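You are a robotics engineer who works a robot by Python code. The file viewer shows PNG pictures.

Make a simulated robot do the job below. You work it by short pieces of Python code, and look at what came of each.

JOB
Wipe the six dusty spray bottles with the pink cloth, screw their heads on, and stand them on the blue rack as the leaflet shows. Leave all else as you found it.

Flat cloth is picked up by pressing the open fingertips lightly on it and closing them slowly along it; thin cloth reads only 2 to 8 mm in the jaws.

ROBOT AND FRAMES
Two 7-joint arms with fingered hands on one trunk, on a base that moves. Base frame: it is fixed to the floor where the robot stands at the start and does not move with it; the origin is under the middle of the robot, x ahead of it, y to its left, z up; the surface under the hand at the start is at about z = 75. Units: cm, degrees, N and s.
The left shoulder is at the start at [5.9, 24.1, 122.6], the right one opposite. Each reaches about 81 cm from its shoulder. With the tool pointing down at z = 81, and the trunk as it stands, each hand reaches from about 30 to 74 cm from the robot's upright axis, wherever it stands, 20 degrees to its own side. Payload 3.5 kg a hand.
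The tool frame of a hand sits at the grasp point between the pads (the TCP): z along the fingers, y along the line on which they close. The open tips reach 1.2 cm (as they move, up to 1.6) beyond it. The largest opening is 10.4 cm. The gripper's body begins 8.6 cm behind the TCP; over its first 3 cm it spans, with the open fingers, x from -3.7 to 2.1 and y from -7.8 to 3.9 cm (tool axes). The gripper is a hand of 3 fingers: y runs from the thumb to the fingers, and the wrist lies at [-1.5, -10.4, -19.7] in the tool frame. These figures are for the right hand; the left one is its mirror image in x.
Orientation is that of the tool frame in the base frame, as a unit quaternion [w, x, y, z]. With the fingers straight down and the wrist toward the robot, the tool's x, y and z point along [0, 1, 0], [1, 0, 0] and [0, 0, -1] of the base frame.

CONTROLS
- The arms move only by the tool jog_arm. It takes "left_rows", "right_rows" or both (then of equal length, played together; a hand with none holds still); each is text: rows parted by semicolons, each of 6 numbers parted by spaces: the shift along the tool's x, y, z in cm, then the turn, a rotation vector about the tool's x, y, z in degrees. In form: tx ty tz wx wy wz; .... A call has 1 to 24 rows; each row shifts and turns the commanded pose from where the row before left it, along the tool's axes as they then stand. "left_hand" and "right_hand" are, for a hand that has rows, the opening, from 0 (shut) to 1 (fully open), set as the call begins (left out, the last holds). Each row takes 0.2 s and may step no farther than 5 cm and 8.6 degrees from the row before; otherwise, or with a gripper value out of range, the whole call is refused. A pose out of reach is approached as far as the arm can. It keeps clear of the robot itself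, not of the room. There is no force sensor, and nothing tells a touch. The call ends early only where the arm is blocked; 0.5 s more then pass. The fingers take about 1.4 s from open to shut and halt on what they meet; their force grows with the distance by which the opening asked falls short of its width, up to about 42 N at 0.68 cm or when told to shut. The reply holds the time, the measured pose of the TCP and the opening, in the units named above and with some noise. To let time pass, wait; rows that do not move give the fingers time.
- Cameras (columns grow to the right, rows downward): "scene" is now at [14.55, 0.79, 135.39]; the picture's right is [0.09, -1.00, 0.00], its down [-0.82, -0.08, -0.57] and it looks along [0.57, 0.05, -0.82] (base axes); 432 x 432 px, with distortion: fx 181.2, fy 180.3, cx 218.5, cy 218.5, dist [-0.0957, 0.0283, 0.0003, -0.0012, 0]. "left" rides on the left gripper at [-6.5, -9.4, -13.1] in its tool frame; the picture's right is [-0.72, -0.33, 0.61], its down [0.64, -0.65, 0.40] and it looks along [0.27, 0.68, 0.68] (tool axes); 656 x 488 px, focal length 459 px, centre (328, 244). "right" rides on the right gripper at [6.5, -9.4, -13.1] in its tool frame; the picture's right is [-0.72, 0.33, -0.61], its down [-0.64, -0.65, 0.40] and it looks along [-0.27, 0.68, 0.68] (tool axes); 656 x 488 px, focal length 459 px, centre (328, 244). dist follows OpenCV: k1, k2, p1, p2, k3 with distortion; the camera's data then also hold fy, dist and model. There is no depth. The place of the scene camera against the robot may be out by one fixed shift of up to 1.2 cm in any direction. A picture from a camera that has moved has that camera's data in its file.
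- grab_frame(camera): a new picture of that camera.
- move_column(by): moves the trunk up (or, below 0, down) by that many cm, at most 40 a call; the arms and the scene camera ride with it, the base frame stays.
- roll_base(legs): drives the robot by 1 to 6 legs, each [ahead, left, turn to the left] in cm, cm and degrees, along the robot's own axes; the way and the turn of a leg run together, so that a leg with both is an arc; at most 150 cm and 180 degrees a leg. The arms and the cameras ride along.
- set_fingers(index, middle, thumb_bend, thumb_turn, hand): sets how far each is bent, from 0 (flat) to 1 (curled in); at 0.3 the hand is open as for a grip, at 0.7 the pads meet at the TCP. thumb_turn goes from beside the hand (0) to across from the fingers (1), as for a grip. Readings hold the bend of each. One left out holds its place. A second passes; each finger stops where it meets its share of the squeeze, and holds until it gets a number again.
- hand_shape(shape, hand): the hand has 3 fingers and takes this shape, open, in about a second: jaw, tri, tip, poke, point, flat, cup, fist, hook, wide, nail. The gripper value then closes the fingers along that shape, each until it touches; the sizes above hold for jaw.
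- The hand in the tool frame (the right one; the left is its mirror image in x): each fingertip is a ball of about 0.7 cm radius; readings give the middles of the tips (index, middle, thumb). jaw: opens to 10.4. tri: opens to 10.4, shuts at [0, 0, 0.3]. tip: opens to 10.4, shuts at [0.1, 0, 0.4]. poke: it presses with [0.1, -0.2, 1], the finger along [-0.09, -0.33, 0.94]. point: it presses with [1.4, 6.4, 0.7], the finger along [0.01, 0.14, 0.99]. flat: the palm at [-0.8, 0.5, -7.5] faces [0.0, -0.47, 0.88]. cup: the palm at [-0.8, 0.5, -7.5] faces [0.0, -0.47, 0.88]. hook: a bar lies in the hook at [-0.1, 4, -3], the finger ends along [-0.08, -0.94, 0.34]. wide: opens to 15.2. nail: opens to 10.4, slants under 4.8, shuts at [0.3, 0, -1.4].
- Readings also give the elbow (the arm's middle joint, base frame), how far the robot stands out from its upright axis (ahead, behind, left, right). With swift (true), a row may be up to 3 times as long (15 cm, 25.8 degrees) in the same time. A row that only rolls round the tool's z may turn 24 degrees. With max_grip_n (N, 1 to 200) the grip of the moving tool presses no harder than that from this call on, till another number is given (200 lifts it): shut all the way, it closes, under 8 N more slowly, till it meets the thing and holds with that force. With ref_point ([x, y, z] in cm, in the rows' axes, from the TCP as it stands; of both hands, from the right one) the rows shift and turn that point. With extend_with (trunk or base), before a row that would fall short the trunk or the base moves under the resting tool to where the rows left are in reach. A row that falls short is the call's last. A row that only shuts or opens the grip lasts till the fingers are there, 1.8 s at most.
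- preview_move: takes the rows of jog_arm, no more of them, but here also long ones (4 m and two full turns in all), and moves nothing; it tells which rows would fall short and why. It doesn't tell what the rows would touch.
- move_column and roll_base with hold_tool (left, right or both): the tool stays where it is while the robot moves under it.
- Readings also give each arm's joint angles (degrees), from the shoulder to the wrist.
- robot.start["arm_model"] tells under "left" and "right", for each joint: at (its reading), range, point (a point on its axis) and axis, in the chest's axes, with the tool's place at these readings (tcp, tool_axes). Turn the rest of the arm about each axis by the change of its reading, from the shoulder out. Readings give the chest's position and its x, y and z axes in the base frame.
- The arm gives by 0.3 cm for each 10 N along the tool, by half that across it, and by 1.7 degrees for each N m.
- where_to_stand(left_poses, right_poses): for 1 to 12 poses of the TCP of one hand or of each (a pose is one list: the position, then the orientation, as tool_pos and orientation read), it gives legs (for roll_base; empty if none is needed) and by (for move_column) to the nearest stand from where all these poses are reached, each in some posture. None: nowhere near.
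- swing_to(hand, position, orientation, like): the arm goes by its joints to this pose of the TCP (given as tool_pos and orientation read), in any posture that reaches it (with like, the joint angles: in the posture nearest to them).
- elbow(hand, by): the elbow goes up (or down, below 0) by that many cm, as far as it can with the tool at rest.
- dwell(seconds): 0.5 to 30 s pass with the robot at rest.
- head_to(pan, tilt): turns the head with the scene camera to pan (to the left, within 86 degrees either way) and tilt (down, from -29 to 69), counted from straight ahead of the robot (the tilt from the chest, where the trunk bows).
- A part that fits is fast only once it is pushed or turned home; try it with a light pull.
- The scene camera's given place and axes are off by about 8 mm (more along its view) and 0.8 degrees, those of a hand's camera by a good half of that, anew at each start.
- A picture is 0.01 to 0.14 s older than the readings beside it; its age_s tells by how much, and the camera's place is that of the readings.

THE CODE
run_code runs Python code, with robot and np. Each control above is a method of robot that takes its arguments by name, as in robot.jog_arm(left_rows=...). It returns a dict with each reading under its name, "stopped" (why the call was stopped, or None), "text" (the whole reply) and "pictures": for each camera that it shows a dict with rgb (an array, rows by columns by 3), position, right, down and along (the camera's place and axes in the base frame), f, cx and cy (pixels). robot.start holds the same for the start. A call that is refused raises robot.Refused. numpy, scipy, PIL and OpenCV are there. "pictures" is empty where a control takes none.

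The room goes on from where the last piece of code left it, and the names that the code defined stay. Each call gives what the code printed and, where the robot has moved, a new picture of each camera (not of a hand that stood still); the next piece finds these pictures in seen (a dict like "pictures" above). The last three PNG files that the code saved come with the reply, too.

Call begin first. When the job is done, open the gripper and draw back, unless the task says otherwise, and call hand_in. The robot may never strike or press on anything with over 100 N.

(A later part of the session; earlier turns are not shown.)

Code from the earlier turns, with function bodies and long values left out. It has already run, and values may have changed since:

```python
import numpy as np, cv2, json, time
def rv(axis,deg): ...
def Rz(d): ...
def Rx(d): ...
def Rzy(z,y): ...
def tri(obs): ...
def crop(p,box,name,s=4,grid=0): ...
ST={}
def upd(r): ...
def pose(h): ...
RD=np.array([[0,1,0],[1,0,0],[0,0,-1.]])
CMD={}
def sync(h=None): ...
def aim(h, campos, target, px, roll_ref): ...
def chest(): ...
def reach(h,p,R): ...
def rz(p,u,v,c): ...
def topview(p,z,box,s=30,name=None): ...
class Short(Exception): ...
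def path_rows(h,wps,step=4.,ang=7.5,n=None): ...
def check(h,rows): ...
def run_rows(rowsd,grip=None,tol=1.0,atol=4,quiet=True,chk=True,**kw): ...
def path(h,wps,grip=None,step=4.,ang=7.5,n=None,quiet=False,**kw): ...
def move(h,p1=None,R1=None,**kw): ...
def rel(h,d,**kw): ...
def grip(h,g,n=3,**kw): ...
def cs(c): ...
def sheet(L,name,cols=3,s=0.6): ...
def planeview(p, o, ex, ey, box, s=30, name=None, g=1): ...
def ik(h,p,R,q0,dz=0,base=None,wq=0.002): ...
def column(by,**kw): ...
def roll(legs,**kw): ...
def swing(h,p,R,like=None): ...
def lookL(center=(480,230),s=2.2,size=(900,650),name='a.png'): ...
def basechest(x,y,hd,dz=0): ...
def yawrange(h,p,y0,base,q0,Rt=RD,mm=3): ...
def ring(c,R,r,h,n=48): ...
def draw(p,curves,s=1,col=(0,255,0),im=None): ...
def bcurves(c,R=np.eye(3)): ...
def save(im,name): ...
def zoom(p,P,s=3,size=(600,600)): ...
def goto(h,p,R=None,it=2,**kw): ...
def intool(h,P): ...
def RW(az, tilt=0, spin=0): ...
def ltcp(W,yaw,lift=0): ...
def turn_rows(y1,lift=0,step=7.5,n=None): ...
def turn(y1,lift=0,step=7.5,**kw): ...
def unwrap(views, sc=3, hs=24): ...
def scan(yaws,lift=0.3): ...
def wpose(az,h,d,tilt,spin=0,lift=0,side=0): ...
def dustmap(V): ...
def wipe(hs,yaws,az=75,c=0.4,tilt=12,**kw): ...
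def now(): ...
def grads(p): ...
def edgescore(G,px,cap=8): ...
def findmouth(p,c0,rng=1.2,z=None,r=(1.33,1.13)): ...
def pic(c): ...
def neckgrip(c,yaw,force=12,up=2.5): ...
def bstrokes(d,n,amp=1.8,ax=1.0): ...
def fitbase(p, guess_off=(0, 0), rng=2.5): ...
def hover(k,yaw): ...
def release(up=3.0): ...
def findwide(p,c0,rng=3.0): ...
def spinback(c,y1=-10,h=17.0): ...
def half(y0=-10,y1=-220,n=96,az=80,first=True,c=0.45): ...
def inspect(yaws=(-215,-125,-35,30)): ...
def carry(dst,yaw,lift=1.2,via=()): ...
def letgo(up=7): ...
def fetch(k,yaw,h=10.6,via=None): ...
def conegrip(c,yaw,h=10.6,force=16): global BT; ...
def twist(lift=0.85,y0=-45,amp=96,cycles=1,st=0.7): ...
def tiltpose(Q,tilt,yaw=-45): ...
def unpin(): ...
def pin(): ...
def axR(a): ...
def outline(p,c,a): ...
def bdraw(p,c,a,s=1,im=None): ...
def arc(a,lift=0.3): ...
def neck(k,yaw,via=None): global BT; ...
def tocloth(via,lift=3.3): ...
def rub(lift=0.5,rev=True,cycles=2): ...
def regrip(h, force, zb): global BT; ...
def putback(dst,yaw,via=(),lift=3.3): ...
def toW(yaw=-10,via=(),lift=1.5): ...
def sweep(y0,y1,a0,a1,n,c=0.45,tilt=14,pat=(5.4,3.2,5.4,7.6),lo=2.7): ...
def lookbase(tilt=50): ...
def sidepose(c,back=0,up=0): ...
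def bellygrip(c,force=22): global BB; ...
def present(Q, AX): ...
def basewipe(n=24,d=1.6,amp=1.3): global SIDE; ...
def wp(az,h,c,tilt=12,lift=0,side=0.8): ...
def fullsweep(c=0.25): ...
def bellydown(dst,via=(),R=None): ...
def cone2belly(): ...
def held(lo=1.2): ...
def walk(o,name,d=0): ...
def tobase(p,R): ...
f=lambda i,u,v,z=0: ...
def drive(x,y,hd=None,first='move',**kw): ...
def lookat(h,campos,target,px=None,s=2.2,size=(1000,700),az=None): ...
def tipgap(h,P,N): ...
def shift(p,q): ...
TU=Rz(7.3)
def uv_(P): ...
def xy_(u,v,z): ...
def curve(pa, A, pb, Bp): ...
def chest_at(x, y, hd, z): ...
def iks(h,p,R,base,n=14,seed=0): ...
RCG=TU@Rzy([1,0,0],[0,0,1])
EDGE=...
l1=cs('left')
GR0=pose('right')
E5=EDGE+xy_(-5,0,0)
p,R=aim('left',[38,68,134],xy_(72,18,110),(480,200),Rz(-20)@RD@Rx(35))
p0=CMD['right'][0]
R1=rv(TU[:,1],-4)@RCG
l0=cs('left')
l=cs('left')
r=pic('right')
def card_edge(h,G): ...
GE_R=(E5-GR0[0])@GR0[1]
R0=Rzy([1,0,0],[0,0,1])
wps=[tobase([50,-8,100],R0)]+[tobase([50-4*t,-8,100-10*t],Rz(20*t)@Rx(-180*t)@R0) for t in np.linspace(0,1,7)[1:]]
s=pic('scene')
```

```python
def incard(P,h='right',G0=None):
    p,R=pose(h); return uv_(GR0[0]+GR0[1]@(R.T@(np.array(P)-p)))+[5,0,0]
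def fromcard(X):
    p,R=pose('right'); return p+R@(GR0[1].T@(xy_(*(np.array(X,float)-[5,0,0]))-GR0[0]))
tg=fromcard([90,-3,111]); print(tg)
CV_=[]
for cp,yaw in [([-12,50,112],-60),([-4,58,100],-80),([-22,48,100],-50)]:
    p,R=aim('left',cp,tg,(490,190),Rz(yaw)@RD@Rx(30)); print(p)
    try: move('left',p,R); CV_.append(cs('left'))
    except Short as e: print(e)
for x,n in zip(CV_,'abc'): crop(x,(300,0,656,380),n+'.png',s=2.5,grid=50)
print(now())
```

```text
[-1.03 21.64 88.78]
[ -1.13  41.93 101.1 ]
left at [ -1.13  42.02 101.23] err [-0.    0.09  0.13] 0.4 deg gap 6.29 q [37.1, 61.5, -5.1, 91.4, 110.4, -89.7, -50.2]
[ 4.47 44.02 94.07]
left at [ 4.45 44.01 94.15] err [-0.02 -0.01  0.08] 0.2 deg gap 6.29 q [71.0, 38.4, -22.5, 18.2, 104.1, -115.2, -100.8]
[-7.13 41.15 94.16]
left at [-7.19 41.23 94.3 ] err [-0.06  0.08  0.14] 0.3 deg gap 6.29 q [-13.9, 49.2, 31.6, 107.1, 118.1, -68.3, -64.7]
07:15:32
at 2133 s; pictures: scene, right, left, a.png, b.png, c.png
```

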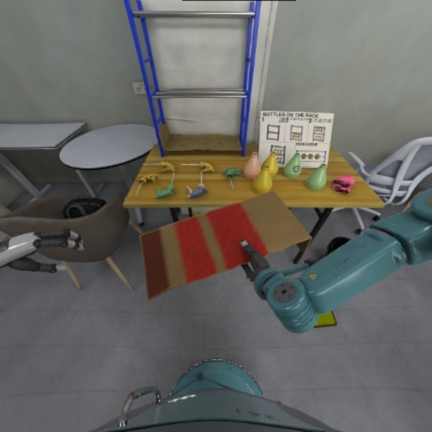

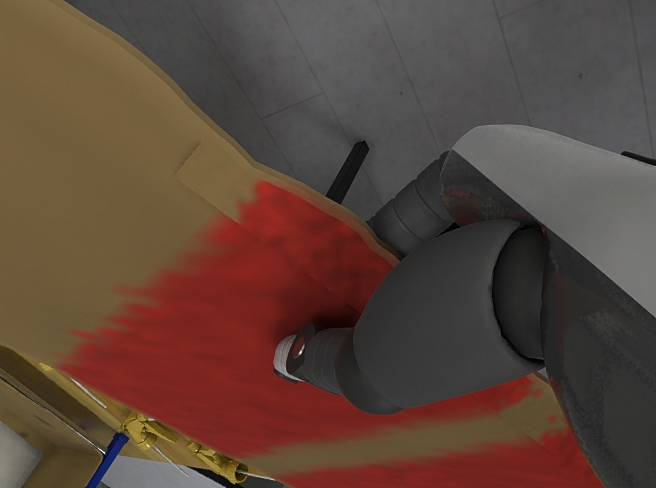

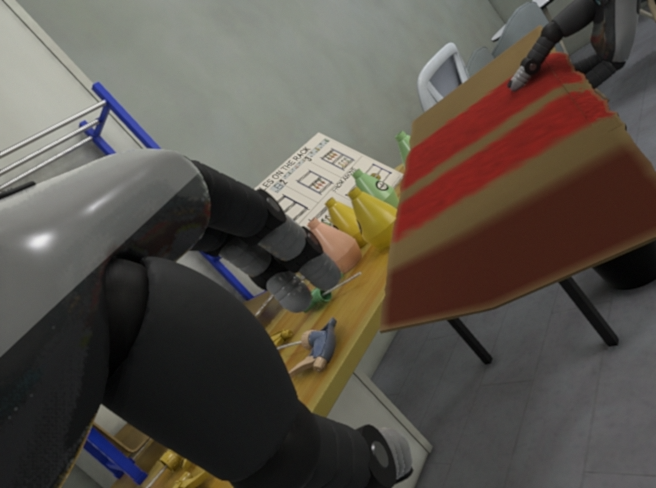

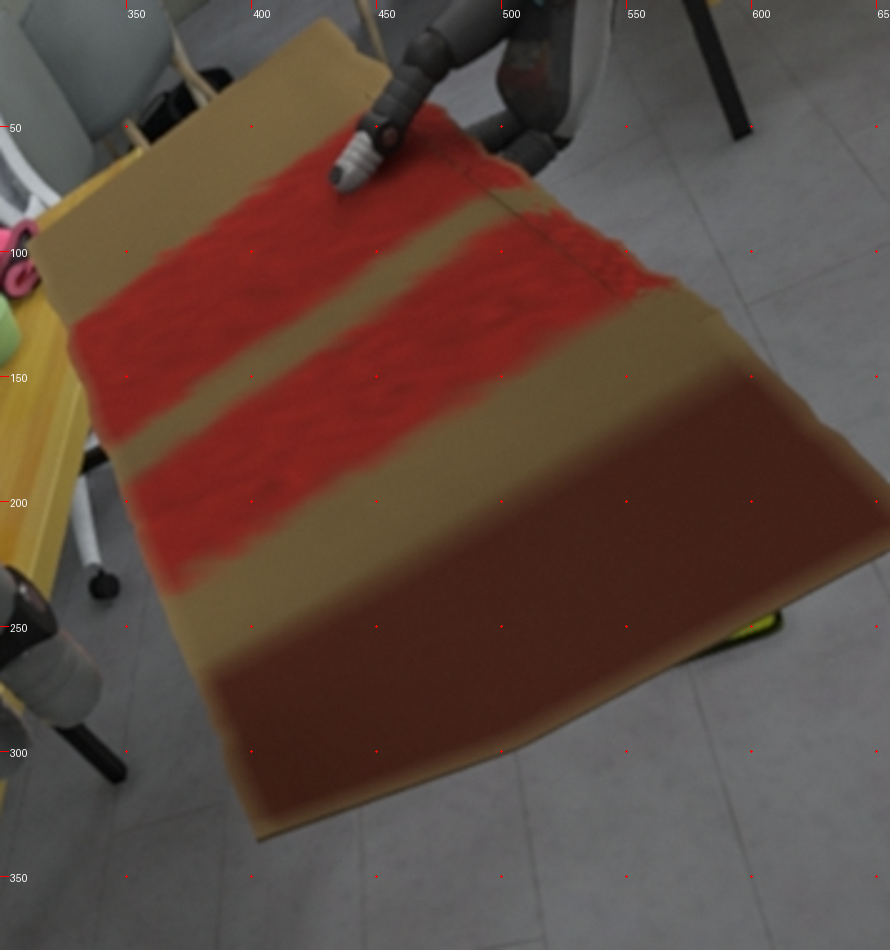

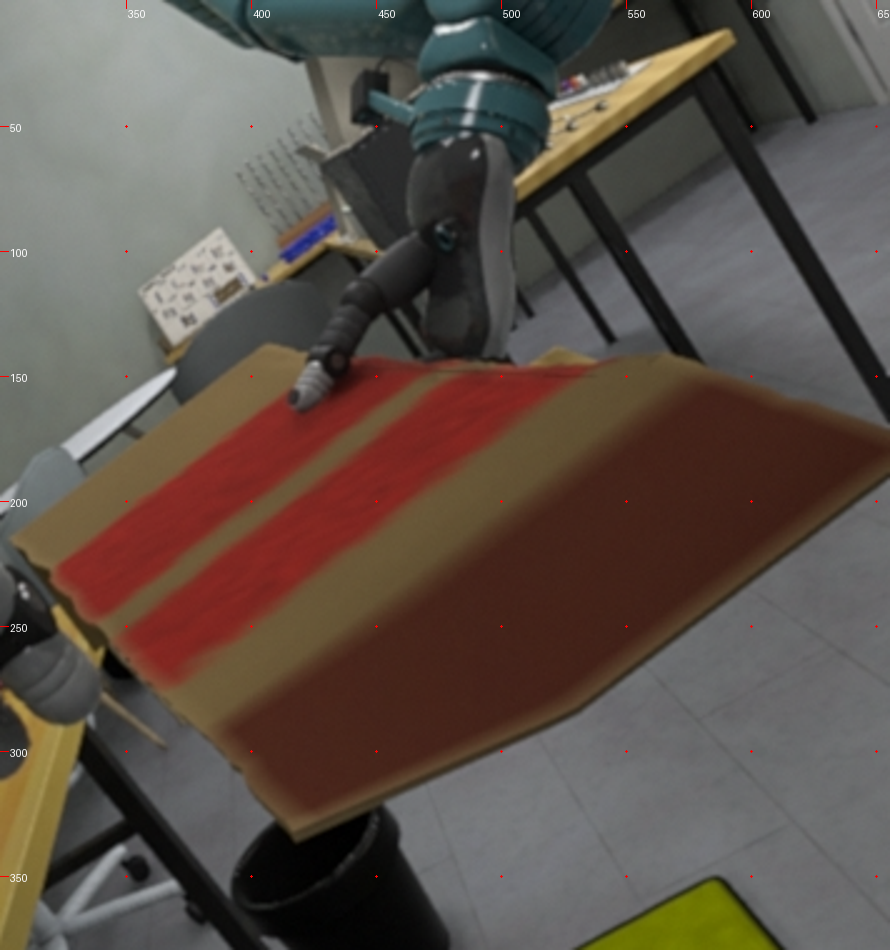

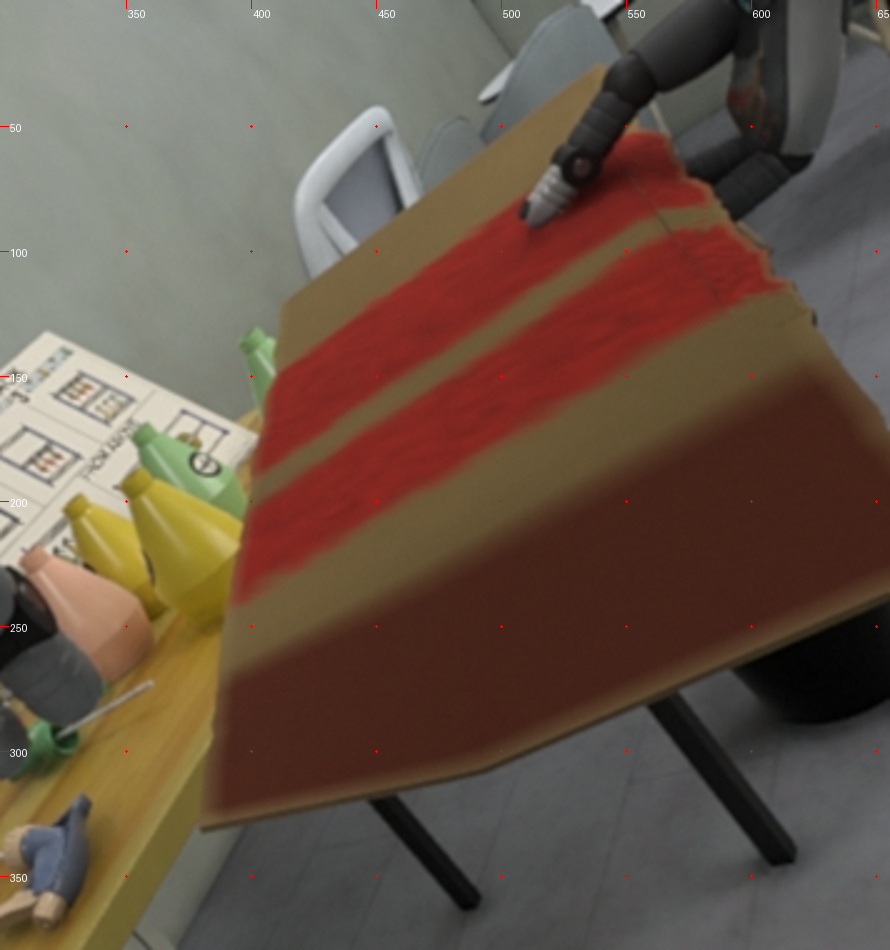

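```python
obs={'rear corner':[(403,335),(418,336),(380,331)],'crest':[(504,300),(531,284),(495,307)],'bend rear':[(310,95),(304,215),(412,121)],'bend front':[(430,6),(405,137),(539,25)],'dark rear':[(382,272),(386,293),(389,271)],'dark front':[(598,143),(585,149),(628,145)],'tape':[(586,124),(565,141),(625,126)]}
CP={}
for n,o in obs.items():
    X,e=tri([(p,*uv) for p,uv in zip(CV_,o)]); CP[n]=X; print(n,X,incard(X),e)
def kabsch(A,Bq):
    A=np.array(A,float);Bq=np.array(Bq,float);a=A.mean(0);b=Bq.mean(0)
    U,S,Vt=np.linalg.svd((Bq-b).T@(A-a)); R=U@np.diag([1,1,np.linalg.det(U@Vt)])@Vt
    return R,b-R@a
Rk,tk=kabsch([(91.9,-8.55,111.9),(100.5,38.7,109.4),(80,38.7,109.3),(84.8,20,109.7)],[CP['crest'],CP['bend rear'],CP['bend front'],pose('right')[0]+pose('right')[1]@[0,0,0.0]])
for n,X in CP.items(): print(n,Rk.T@(X-tk))
```

```text
rear corner [ 6.71 31.43 86.49] [101.35  -8.16 113.22] [0.07, 0.06, 0.1]
crest [-0.49 27.75 84.09] [ 93.27  -8.18 115.64] [0.31, 0.12, 0.21]
bend rear [ 26.98 -10.33  92.57] [100.21  38.24 107.08] [0.18, 0.08, 0.14]
bend front [  7.86 -18.99  92.11] [ 79.24  37.17 107.6 ] [0.23, 0.22, 0.01]
dark rear [ 9.09 25.44 87.84] [100.72  -1.75 111.87] [0.13, 0.07, 0.14]
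dark front [-8.62 17.06 86.97] [ 81.14  -2.42 112.79] [0.08, 0.13, 0.06]
tape [-8.06 14.72 87.48] [ 80.56  -0.08 112.28] [0.03, 0.12, 0.1]
rear corner [100.07  -8.36 109.71]
crest [ 91.94  -8.37 111.97]
bend rear [100.78  38.45 109.41]
bend front [ 79.78  38.15 109.43]
dark rear [ 99.7   -1.81 109.16]
dark front [ 80.1   -1.82 109.65]
tape [ 79.62   0.58 109.42]
at 2133 s; pictures: none, as the robot has not moved
```

```python
CARD=np.array([(80,38.4,109.4),(80.4,32.7,109.3),(80,27.6,109.8),(79.5,22,110.2),(79.7,7,110.2),(79.6,-0.2,109.4),(79.8,-8.5,112.1),(91.9,-8.45,112.0),(100.1,-8.36,109.7),(99.8,-1.8,109.2),(100.7,38.5,109.4),(100.6,39.15,119.6),(80,39.15,119.9),(80,38.4,109.4),(100.7,38.5,109.4)])
c,s_=np.cos(np.radians(14)),np.sin(np.radians(14))
RL=Rk@Rzy([0,c,-s_],[0,s_,c]); pL=Rk@np.array([89,-2.5,110.0])+tk; print(pL,RL)
pre=pL-RL[:,2]*14
print(iks('left',pre,RL,chest())[:3], ST['left_joint angles'])
path('left',[(pre+[0,3,4],RL),(pre,RL)],grip=0.6)
l=cs('left'); s=pic('scene')
sheet([draw(l,[CARD@Rk.T+tk]),draw(s,[CARD@Rk.T+tk])],'a.png',cols=2,s=1); print(now())
```

```text
[-0.82 21.42 86.71] [[-0.9   0.17  0.39]
 [-0.43 -0.32 -0.85]
 [-0.02 -0.93  0.36]]
[(47.8, array([  -1.,   48.,  -12.,   80.,  -48.,   67., -112.]), array([-41.1,  47.4,  97.7])), (47.2, array([  -2.,   48.,  -10.,   80.,  -49.,   68., -111.]), array([-41.2,  47.2,  97.5])), (39.1, array([  -3.,   39.,    2.,   80.,  -62.,   76., -106.]), array([-41.6,  44. ,  94.7]))] [-13.8, 49.1, 31.4, 106.9, 118.2, -68.5, -64.9]
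left at [-6.32 33.54 81.75] err [-0.03  0.25  0.08] 0.2 deg gap 6.29 q [1.0, 54.1, -19.9, 79.8, 140.7, -63.6, 63.3]
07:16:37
at 2140 s; pictures: scene, right, left, a.png
```

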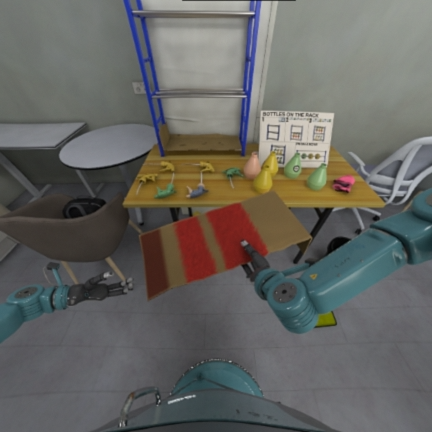

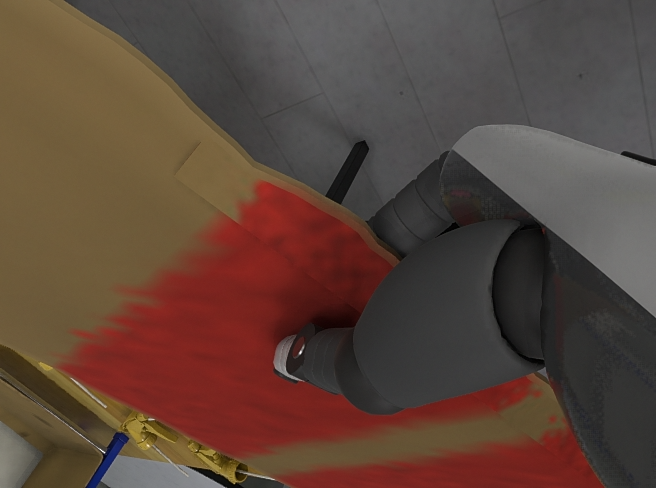

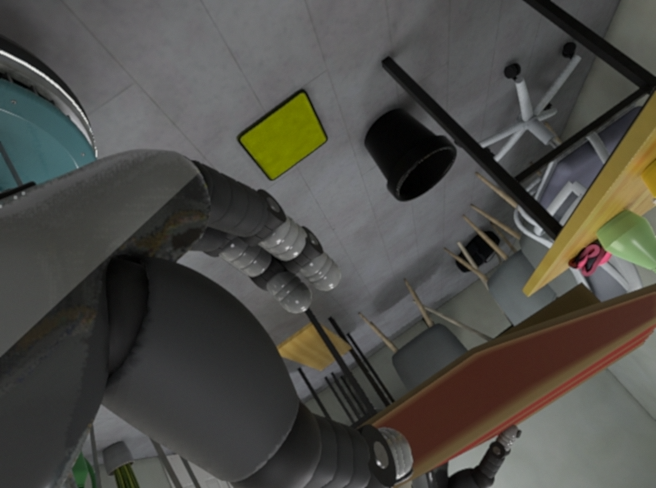

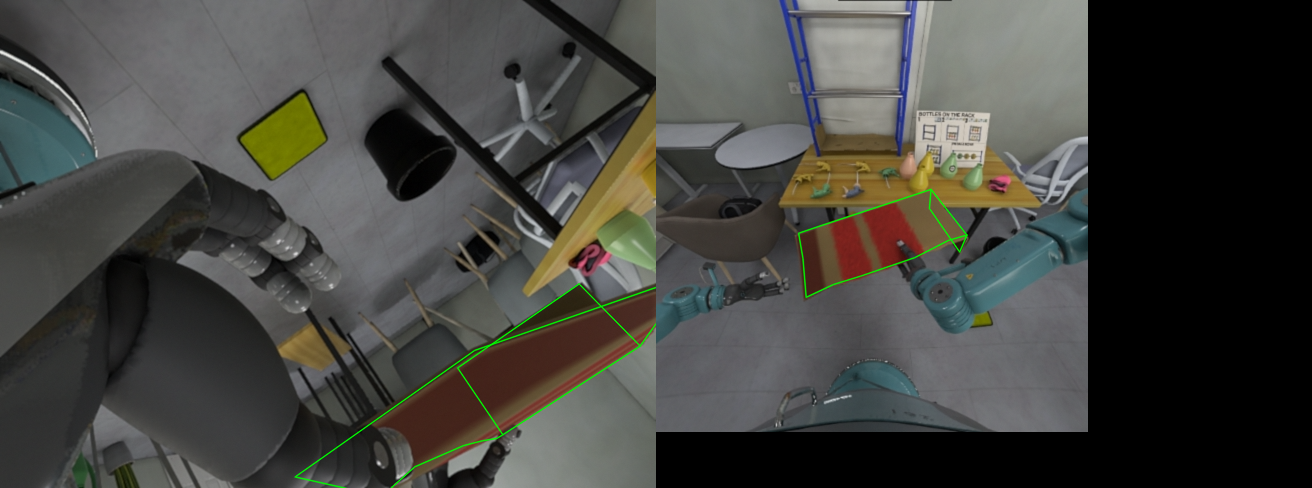

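```python
far=pre-RL[:,2]*6+[-6,10,6]
move('left',far,RL)
swing('left',far,RL,like=[-1,48,-12,80,-48,67,-112])
path('left',[(pre,RL),(pL-RL[:,2]*5,RL)],grip=0.6); sync('left')
goto('left',pL,RL,it=1,step=1.5)
l=cs('left'); s=pic('scene')
sheet([draw(l,[CARD@Rk.T+tk]),draw(s,[CARD@Rk.T+tk])],'a.png',cols=2,s=1); print(now())
```

```text
left at [-14.52  48.63  85.68] err [0.11 0.26 0.17] 0.2 deg gap 6.29 q [-7.0, 60.8, -3.3, 57.6, 144.1, -92.4, 55.4]
left swung to [-14.56  48.38  85.6 ] (array([0.07, 0.01, 0.08]), np.float64(0.14919777977208296)) [-5.0, 66.3, -15.9, 58.0, -25.6, 89.0, -129.6]
left at [-2.98 25.7  84.98] err [-0.2   0.04  0.07] 0.2 deg gap 6.29 q [7.0, 54.3, -28.9, 93.9, -43.2, 48.1, -106.6]
left goto [-0.78 21.45 86.72] err [0.04 0.03 0.01] 0.2 q [13.0, 52.5, -34.3, 99.0, -49.1, 41.4, -97.9]
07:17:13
at 2152 s; pictures: scene, left, a.png
```

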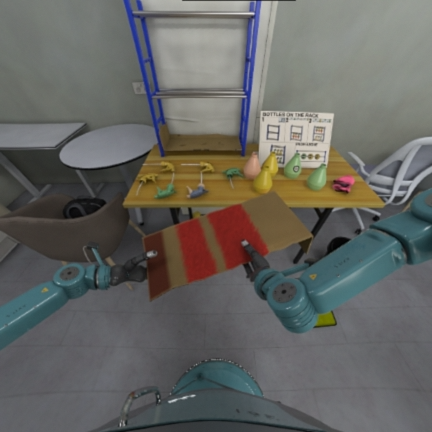

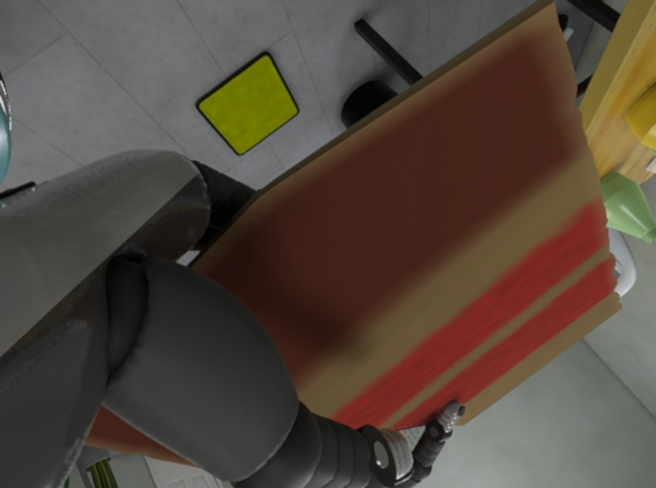

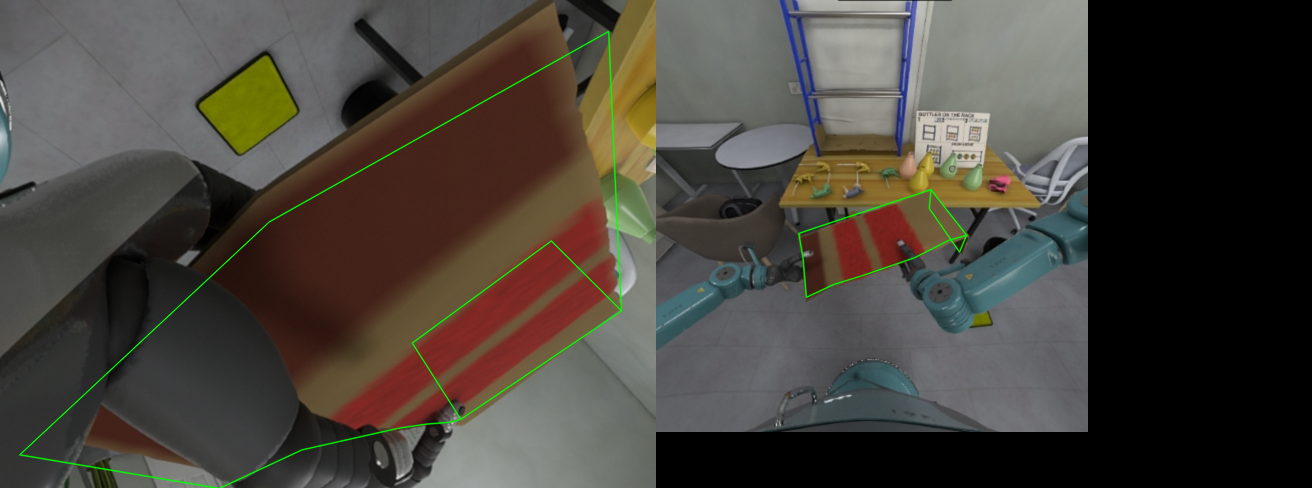

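```python
sync('left'); move('left',pL-RL[:,2]*0.9,RL)
l0=cs('left')
grip('left',0.0,n=6,max_grip_n=32)
l1=cs('left')
grip('right',0.25,n=3,max_grip_n=25)
l2=cs('left'); s=pic('scene')
sheet([draw(x,[CARD@Rk.T+tk]) for x in (l0,l1,l2,s)],'a.png',cols=2,s=1); print(now(),ST['left_fingertips'])
```

```text
left at [-1.11 22.18 86.38] err [ 0.06 -0.01 -0.  ] 0.4 deg gap 6.29 q [11.5, 53.1, -33.3, 98.7, -48.0, 41.9, -98.9]
left gap 0.01 tips [[-0.65, 0.24, 0.4], [0.65, 0.4, 0.17], [-0.02, -0.88, 0.15]] bend [0.7, 0.71, 0.68, 1.0]
right gap 2.45 tips [[0.64, 1.98, 0.45], [-1.08, 2.04, 0.47], [0.05, -2.19, 0.25]] bend [0.59, 0.59, 0.61, 1.0]
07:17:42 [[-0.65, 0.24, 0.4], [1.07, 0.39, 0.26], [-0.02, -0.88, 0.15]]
at 2160 s; pictures: scene, right, left, a.png
```

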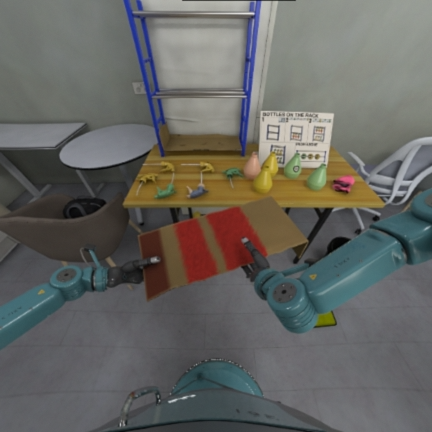

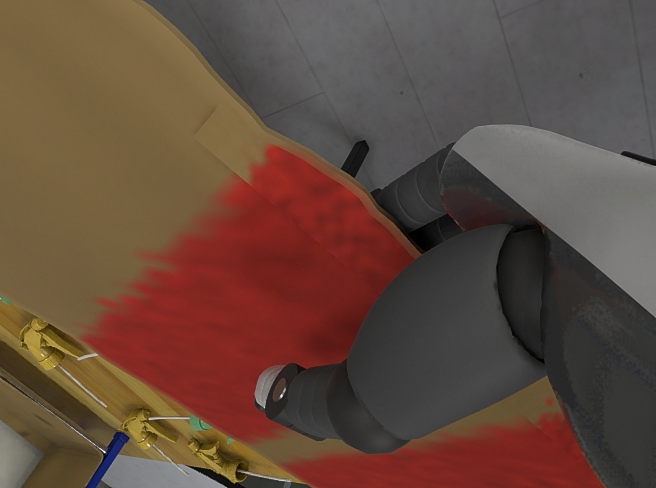

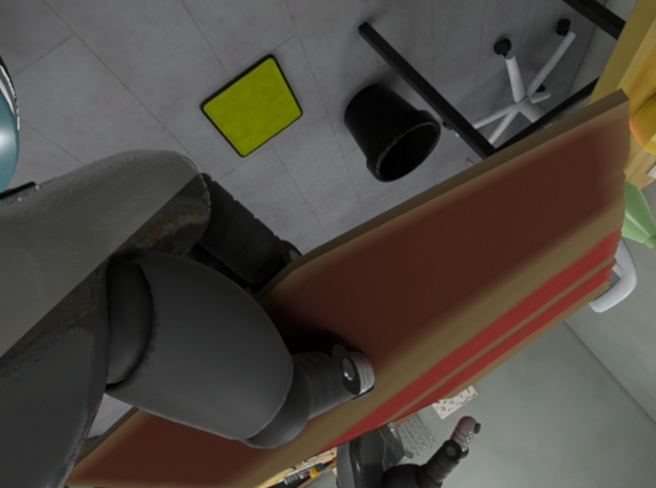

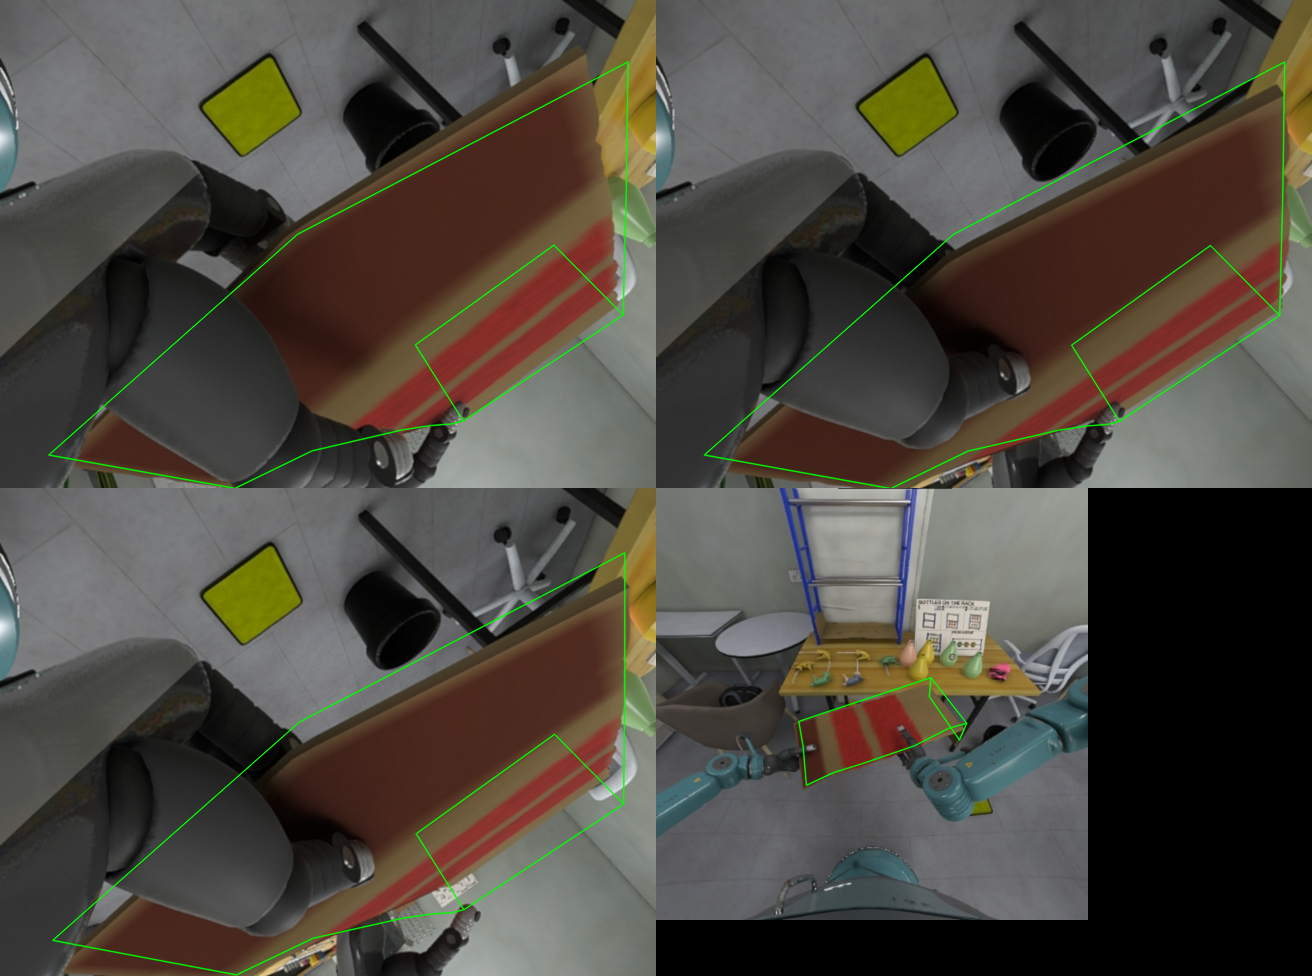

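```python
Ls=[]
for i in range(4):
    rel('right',[0,0,-2],step=1,quiet=True); Ls.append(cs('left')); print(ST['left_fingertips'])
r=pic('right')
sheet([draw(x,[CARD@Rk.T+tk]) for x in Ls],'a.png',cols=2,s=1); print(now())
```

```text
[[-0.65, 0.24, 0.4], [1.09, 0.29, 0.37], [0.0, -0.98, 0.21]]
[[-0.65, 0.24, 0.4], [1.11, 0.29, 0.16], [-0.03, -0.95, 0.25]]
[[-0.65, 0.24, 0.4], [1.11, 0.29, 0.16], [-0.03, -0.95, 0.25]]
[[-0.65, 0.24, 0.4], [1.11, 0.29, 0.16], [-0.03, -0.95, 0.25]]
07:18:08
at 2166 s; pictures: scene, right, a.png
```

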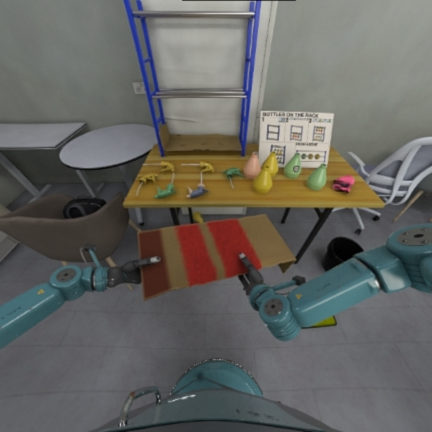

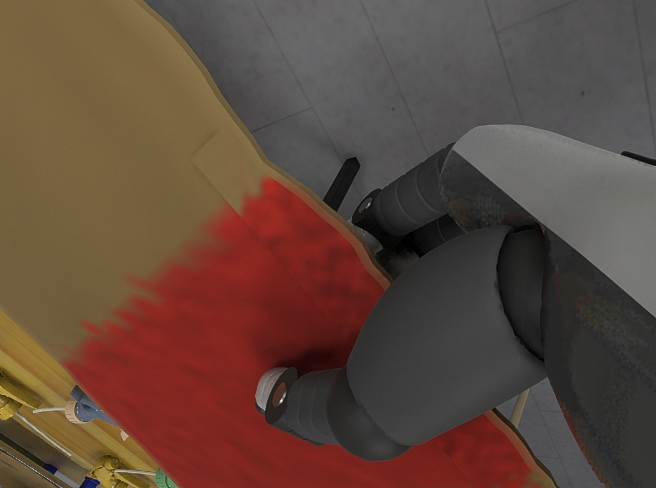

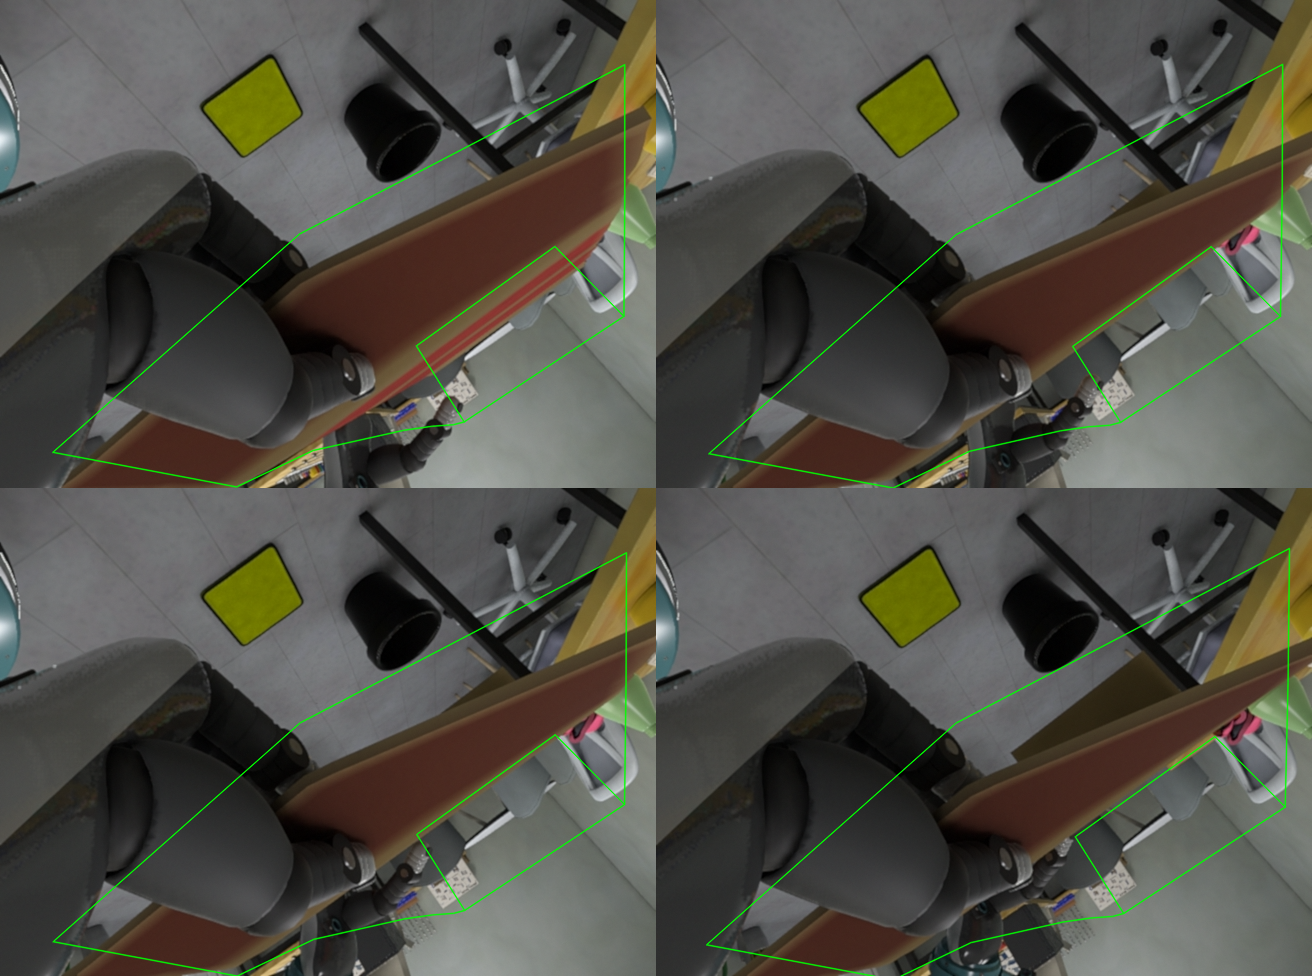

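```python
rel('right',[0,0,1.2],quiet=True); grip('right',0.55,n=2)
RRg=CMD['right'][1]
path('right',[(CMD['right'][0]-RRg[:,2]*8+[0,0,0],None)],step=2)
la=cs('left')
path('right',[(CMD['right'][0]+Rz(7)@[0,-30,0],None)])
s=pic('scene'); lb=cs('left')
sheet([la,lb,s],'a.png',cols=3,s=0.8); print(now(),ST['left_fingertips'])
```

```text
right gap 5.69 tips [[0.58, 3.51, 0.4], [-1.07, 3.61, 0.39], [-0.05, -3.71, 0.35]] bend [0.48, 0.48, 0.49, 1.0]
right at [-2.45 -4.72 83.3 ] err [-0.18  0.2   0.1 ] 0.4 deg gap 5.69 q [67.4, 36.3, -126.1, 132.4, -21.1, -83.3, -74.9]
right at [  1.27 -34.61  83.04] err [-0.12  0.09 -0.16] 0.3 deg gap 5.69 q [65.1, 94.2, -119.5, 117.5, -76.3, -23.1, -36.3]
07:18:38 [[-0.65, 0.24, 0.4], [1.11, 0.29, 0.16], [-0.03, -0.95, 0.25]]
at 2173 s; pictures: scene, right, a.png
```

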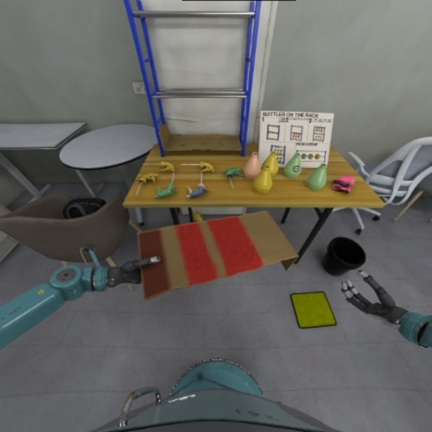

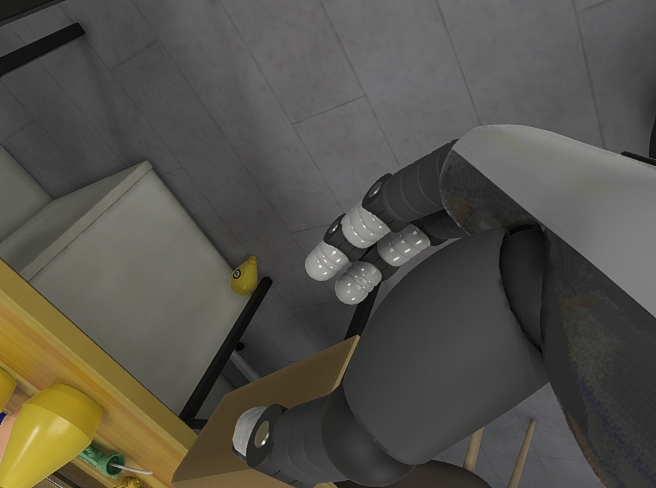

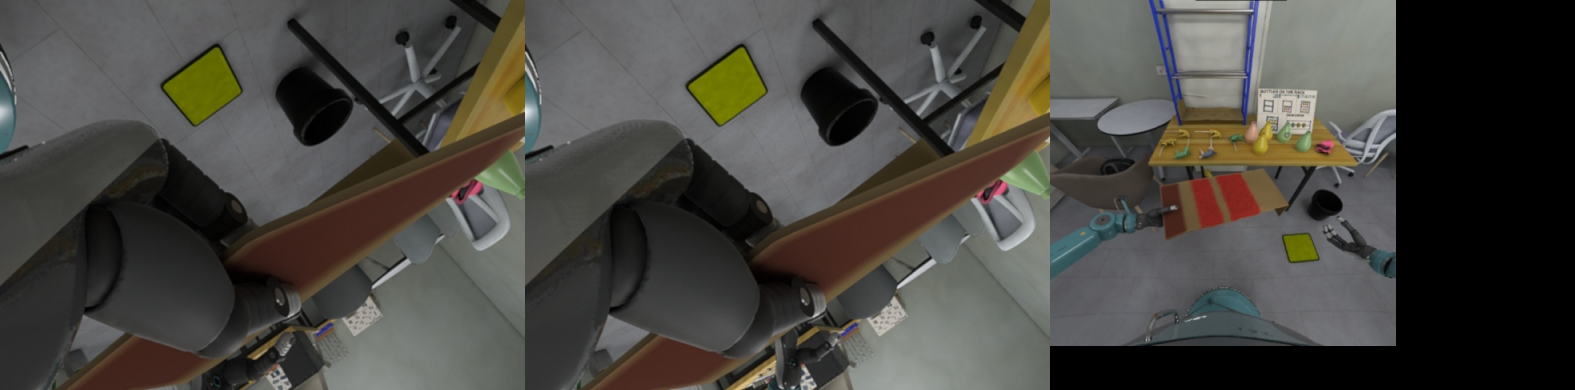

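```python
b=xy_(-62,-9,0); drive(b[0],b[1],7.3)
swing('right',*tobase([40,-34,88],Rz(10)@RD),like=[25,25,-18,120,15,-90,25])
def RK(inc,az=0,rl=0): return Rz(az)@Rzy([np.cos(np.radians(inc)),0,-np.sin(np.radians(inc))],[0,0,-1])@Rz(rl)
path('left',[tobase([50,24,82],RK(-10,-25)),tobase([52,24,80],RK(-10))],ang=6,step=3)
column(-27.5); print(ST['trunk travel left (down, up)'],ST['left_fingertips'],ST['left_joint angles'])
s=pic('scene'); save(s['rgb'],'a.png'); print(now())
```

```text
base [-60.73, -17.17, 7.6] L [-19.98   4.66  86.37] R [-17.39 -52.2   83.14]
right swung to [-16.6  -45.54  88.08] (array([-0.02,  0.04,  0.08]), np.float64(0.12878988989177054)) [-4.9, 45.7, 12.4, 133.5, 44.2, -78.7, 13.6]
left at [-12.43  13.53  79.9 ] err [-0.07  0.03 -0.1 ] 0.2 deg gap 0.01 q [25.2, 45.4, -64.3, 106.7, -32.1, -54.1, -89.4]
chest [-43.83, -14.99, 91.18] [0.8773, 0.1164, -0.4656] L [-12.55  13.47  52.56] R [-16.55 -45.59  56.22]
[-0.5, 74.9] [[-0.62, 0.05, 0.47], [1.04, 0.36, 0.32], [0.06, -0.96, 0.24]] [14.6, 46.7, -48.3, 122.4, -47.4, -55.3, -93.2]
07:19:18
at 2188 s; pictures: scene, right, left, a.png
```

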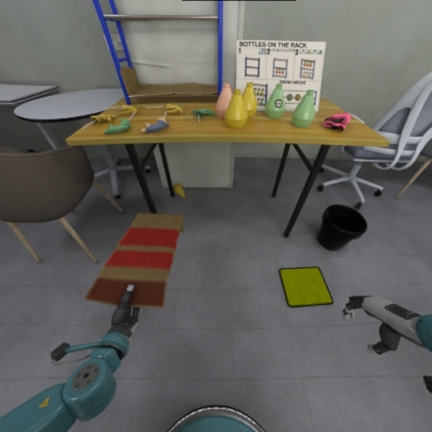

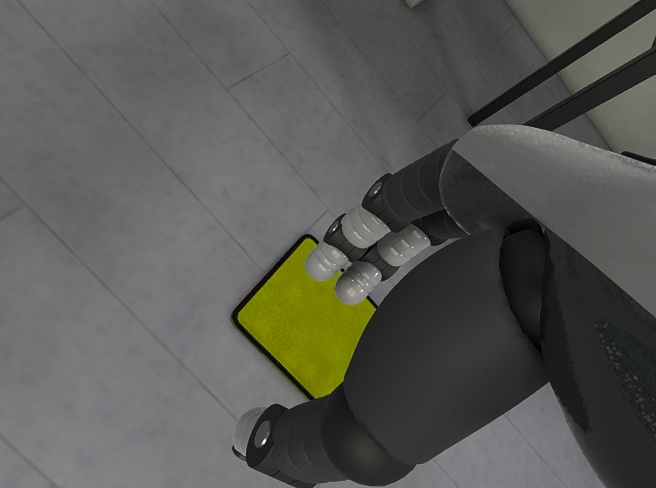

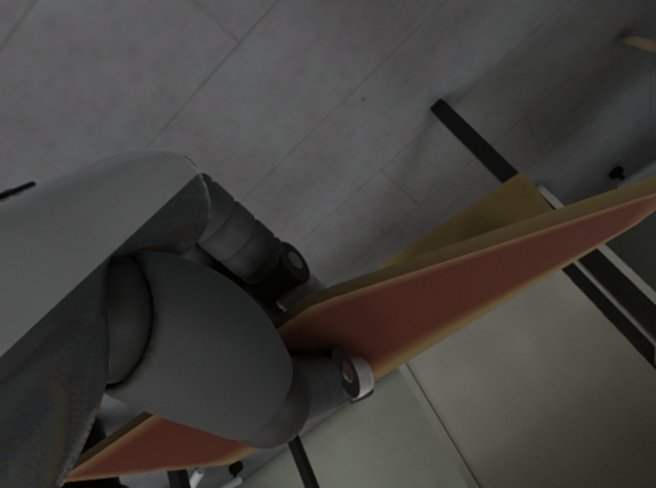

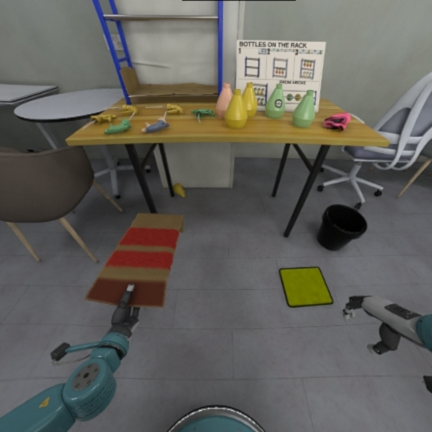

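```python
path('left',[tobase([51,24,37],RK(-12))],step=3)
def camto(h,cp,tg,px,yaw,tilt=40,**kw):
    p,R=aim(h,cp,tg,px,Rz(yaw)@RD@Rx(tilt)); move(h,p,R,**kw)
bp=lambda p: tobase(p,np.eye(3))[0]
camto('right',bp([30,-28,48]),bp([78,24,22]),(190,200),40)
ra=cs('right')
camto('right',bp([50,-30,50]),bp([74,24,22]),(190,200),60)
rb=cs('right'); la=pic('left'); s=pic('scene')
crop(ra,(0,0,450,400),'a.png',s=2.2,grid=50); crop(rb,(0,0,450,400),'b.png',s=2.2,grid=50); print(now())
```

```text
left at [-13.05  13.43  36.96] err [ 0.3   0.07 -0.04] 0.3 deg gap 0.01 q [19.0, 29.5, -52.4, 78.6, -82.0, -43.3, -57.2]
right at [-14.11 -32.89  40.1 ] err [-0.08  0.01 -0.05] 0.1 deg gap 5.67 q [-0.6, 27.8, -1.9, 94.3, 112.8, -39.3, -89.2]
right at [  2.69 -28.89  41.11] err [0.07 0.2  0.08] 0.1 deg gap 5.67 q [47.1, 26.3, -20.2, 56.7, 102.2, -59.8, -83.3]
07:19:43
at 2194 s; pictures: scene, right, left, a.png, b.png
```

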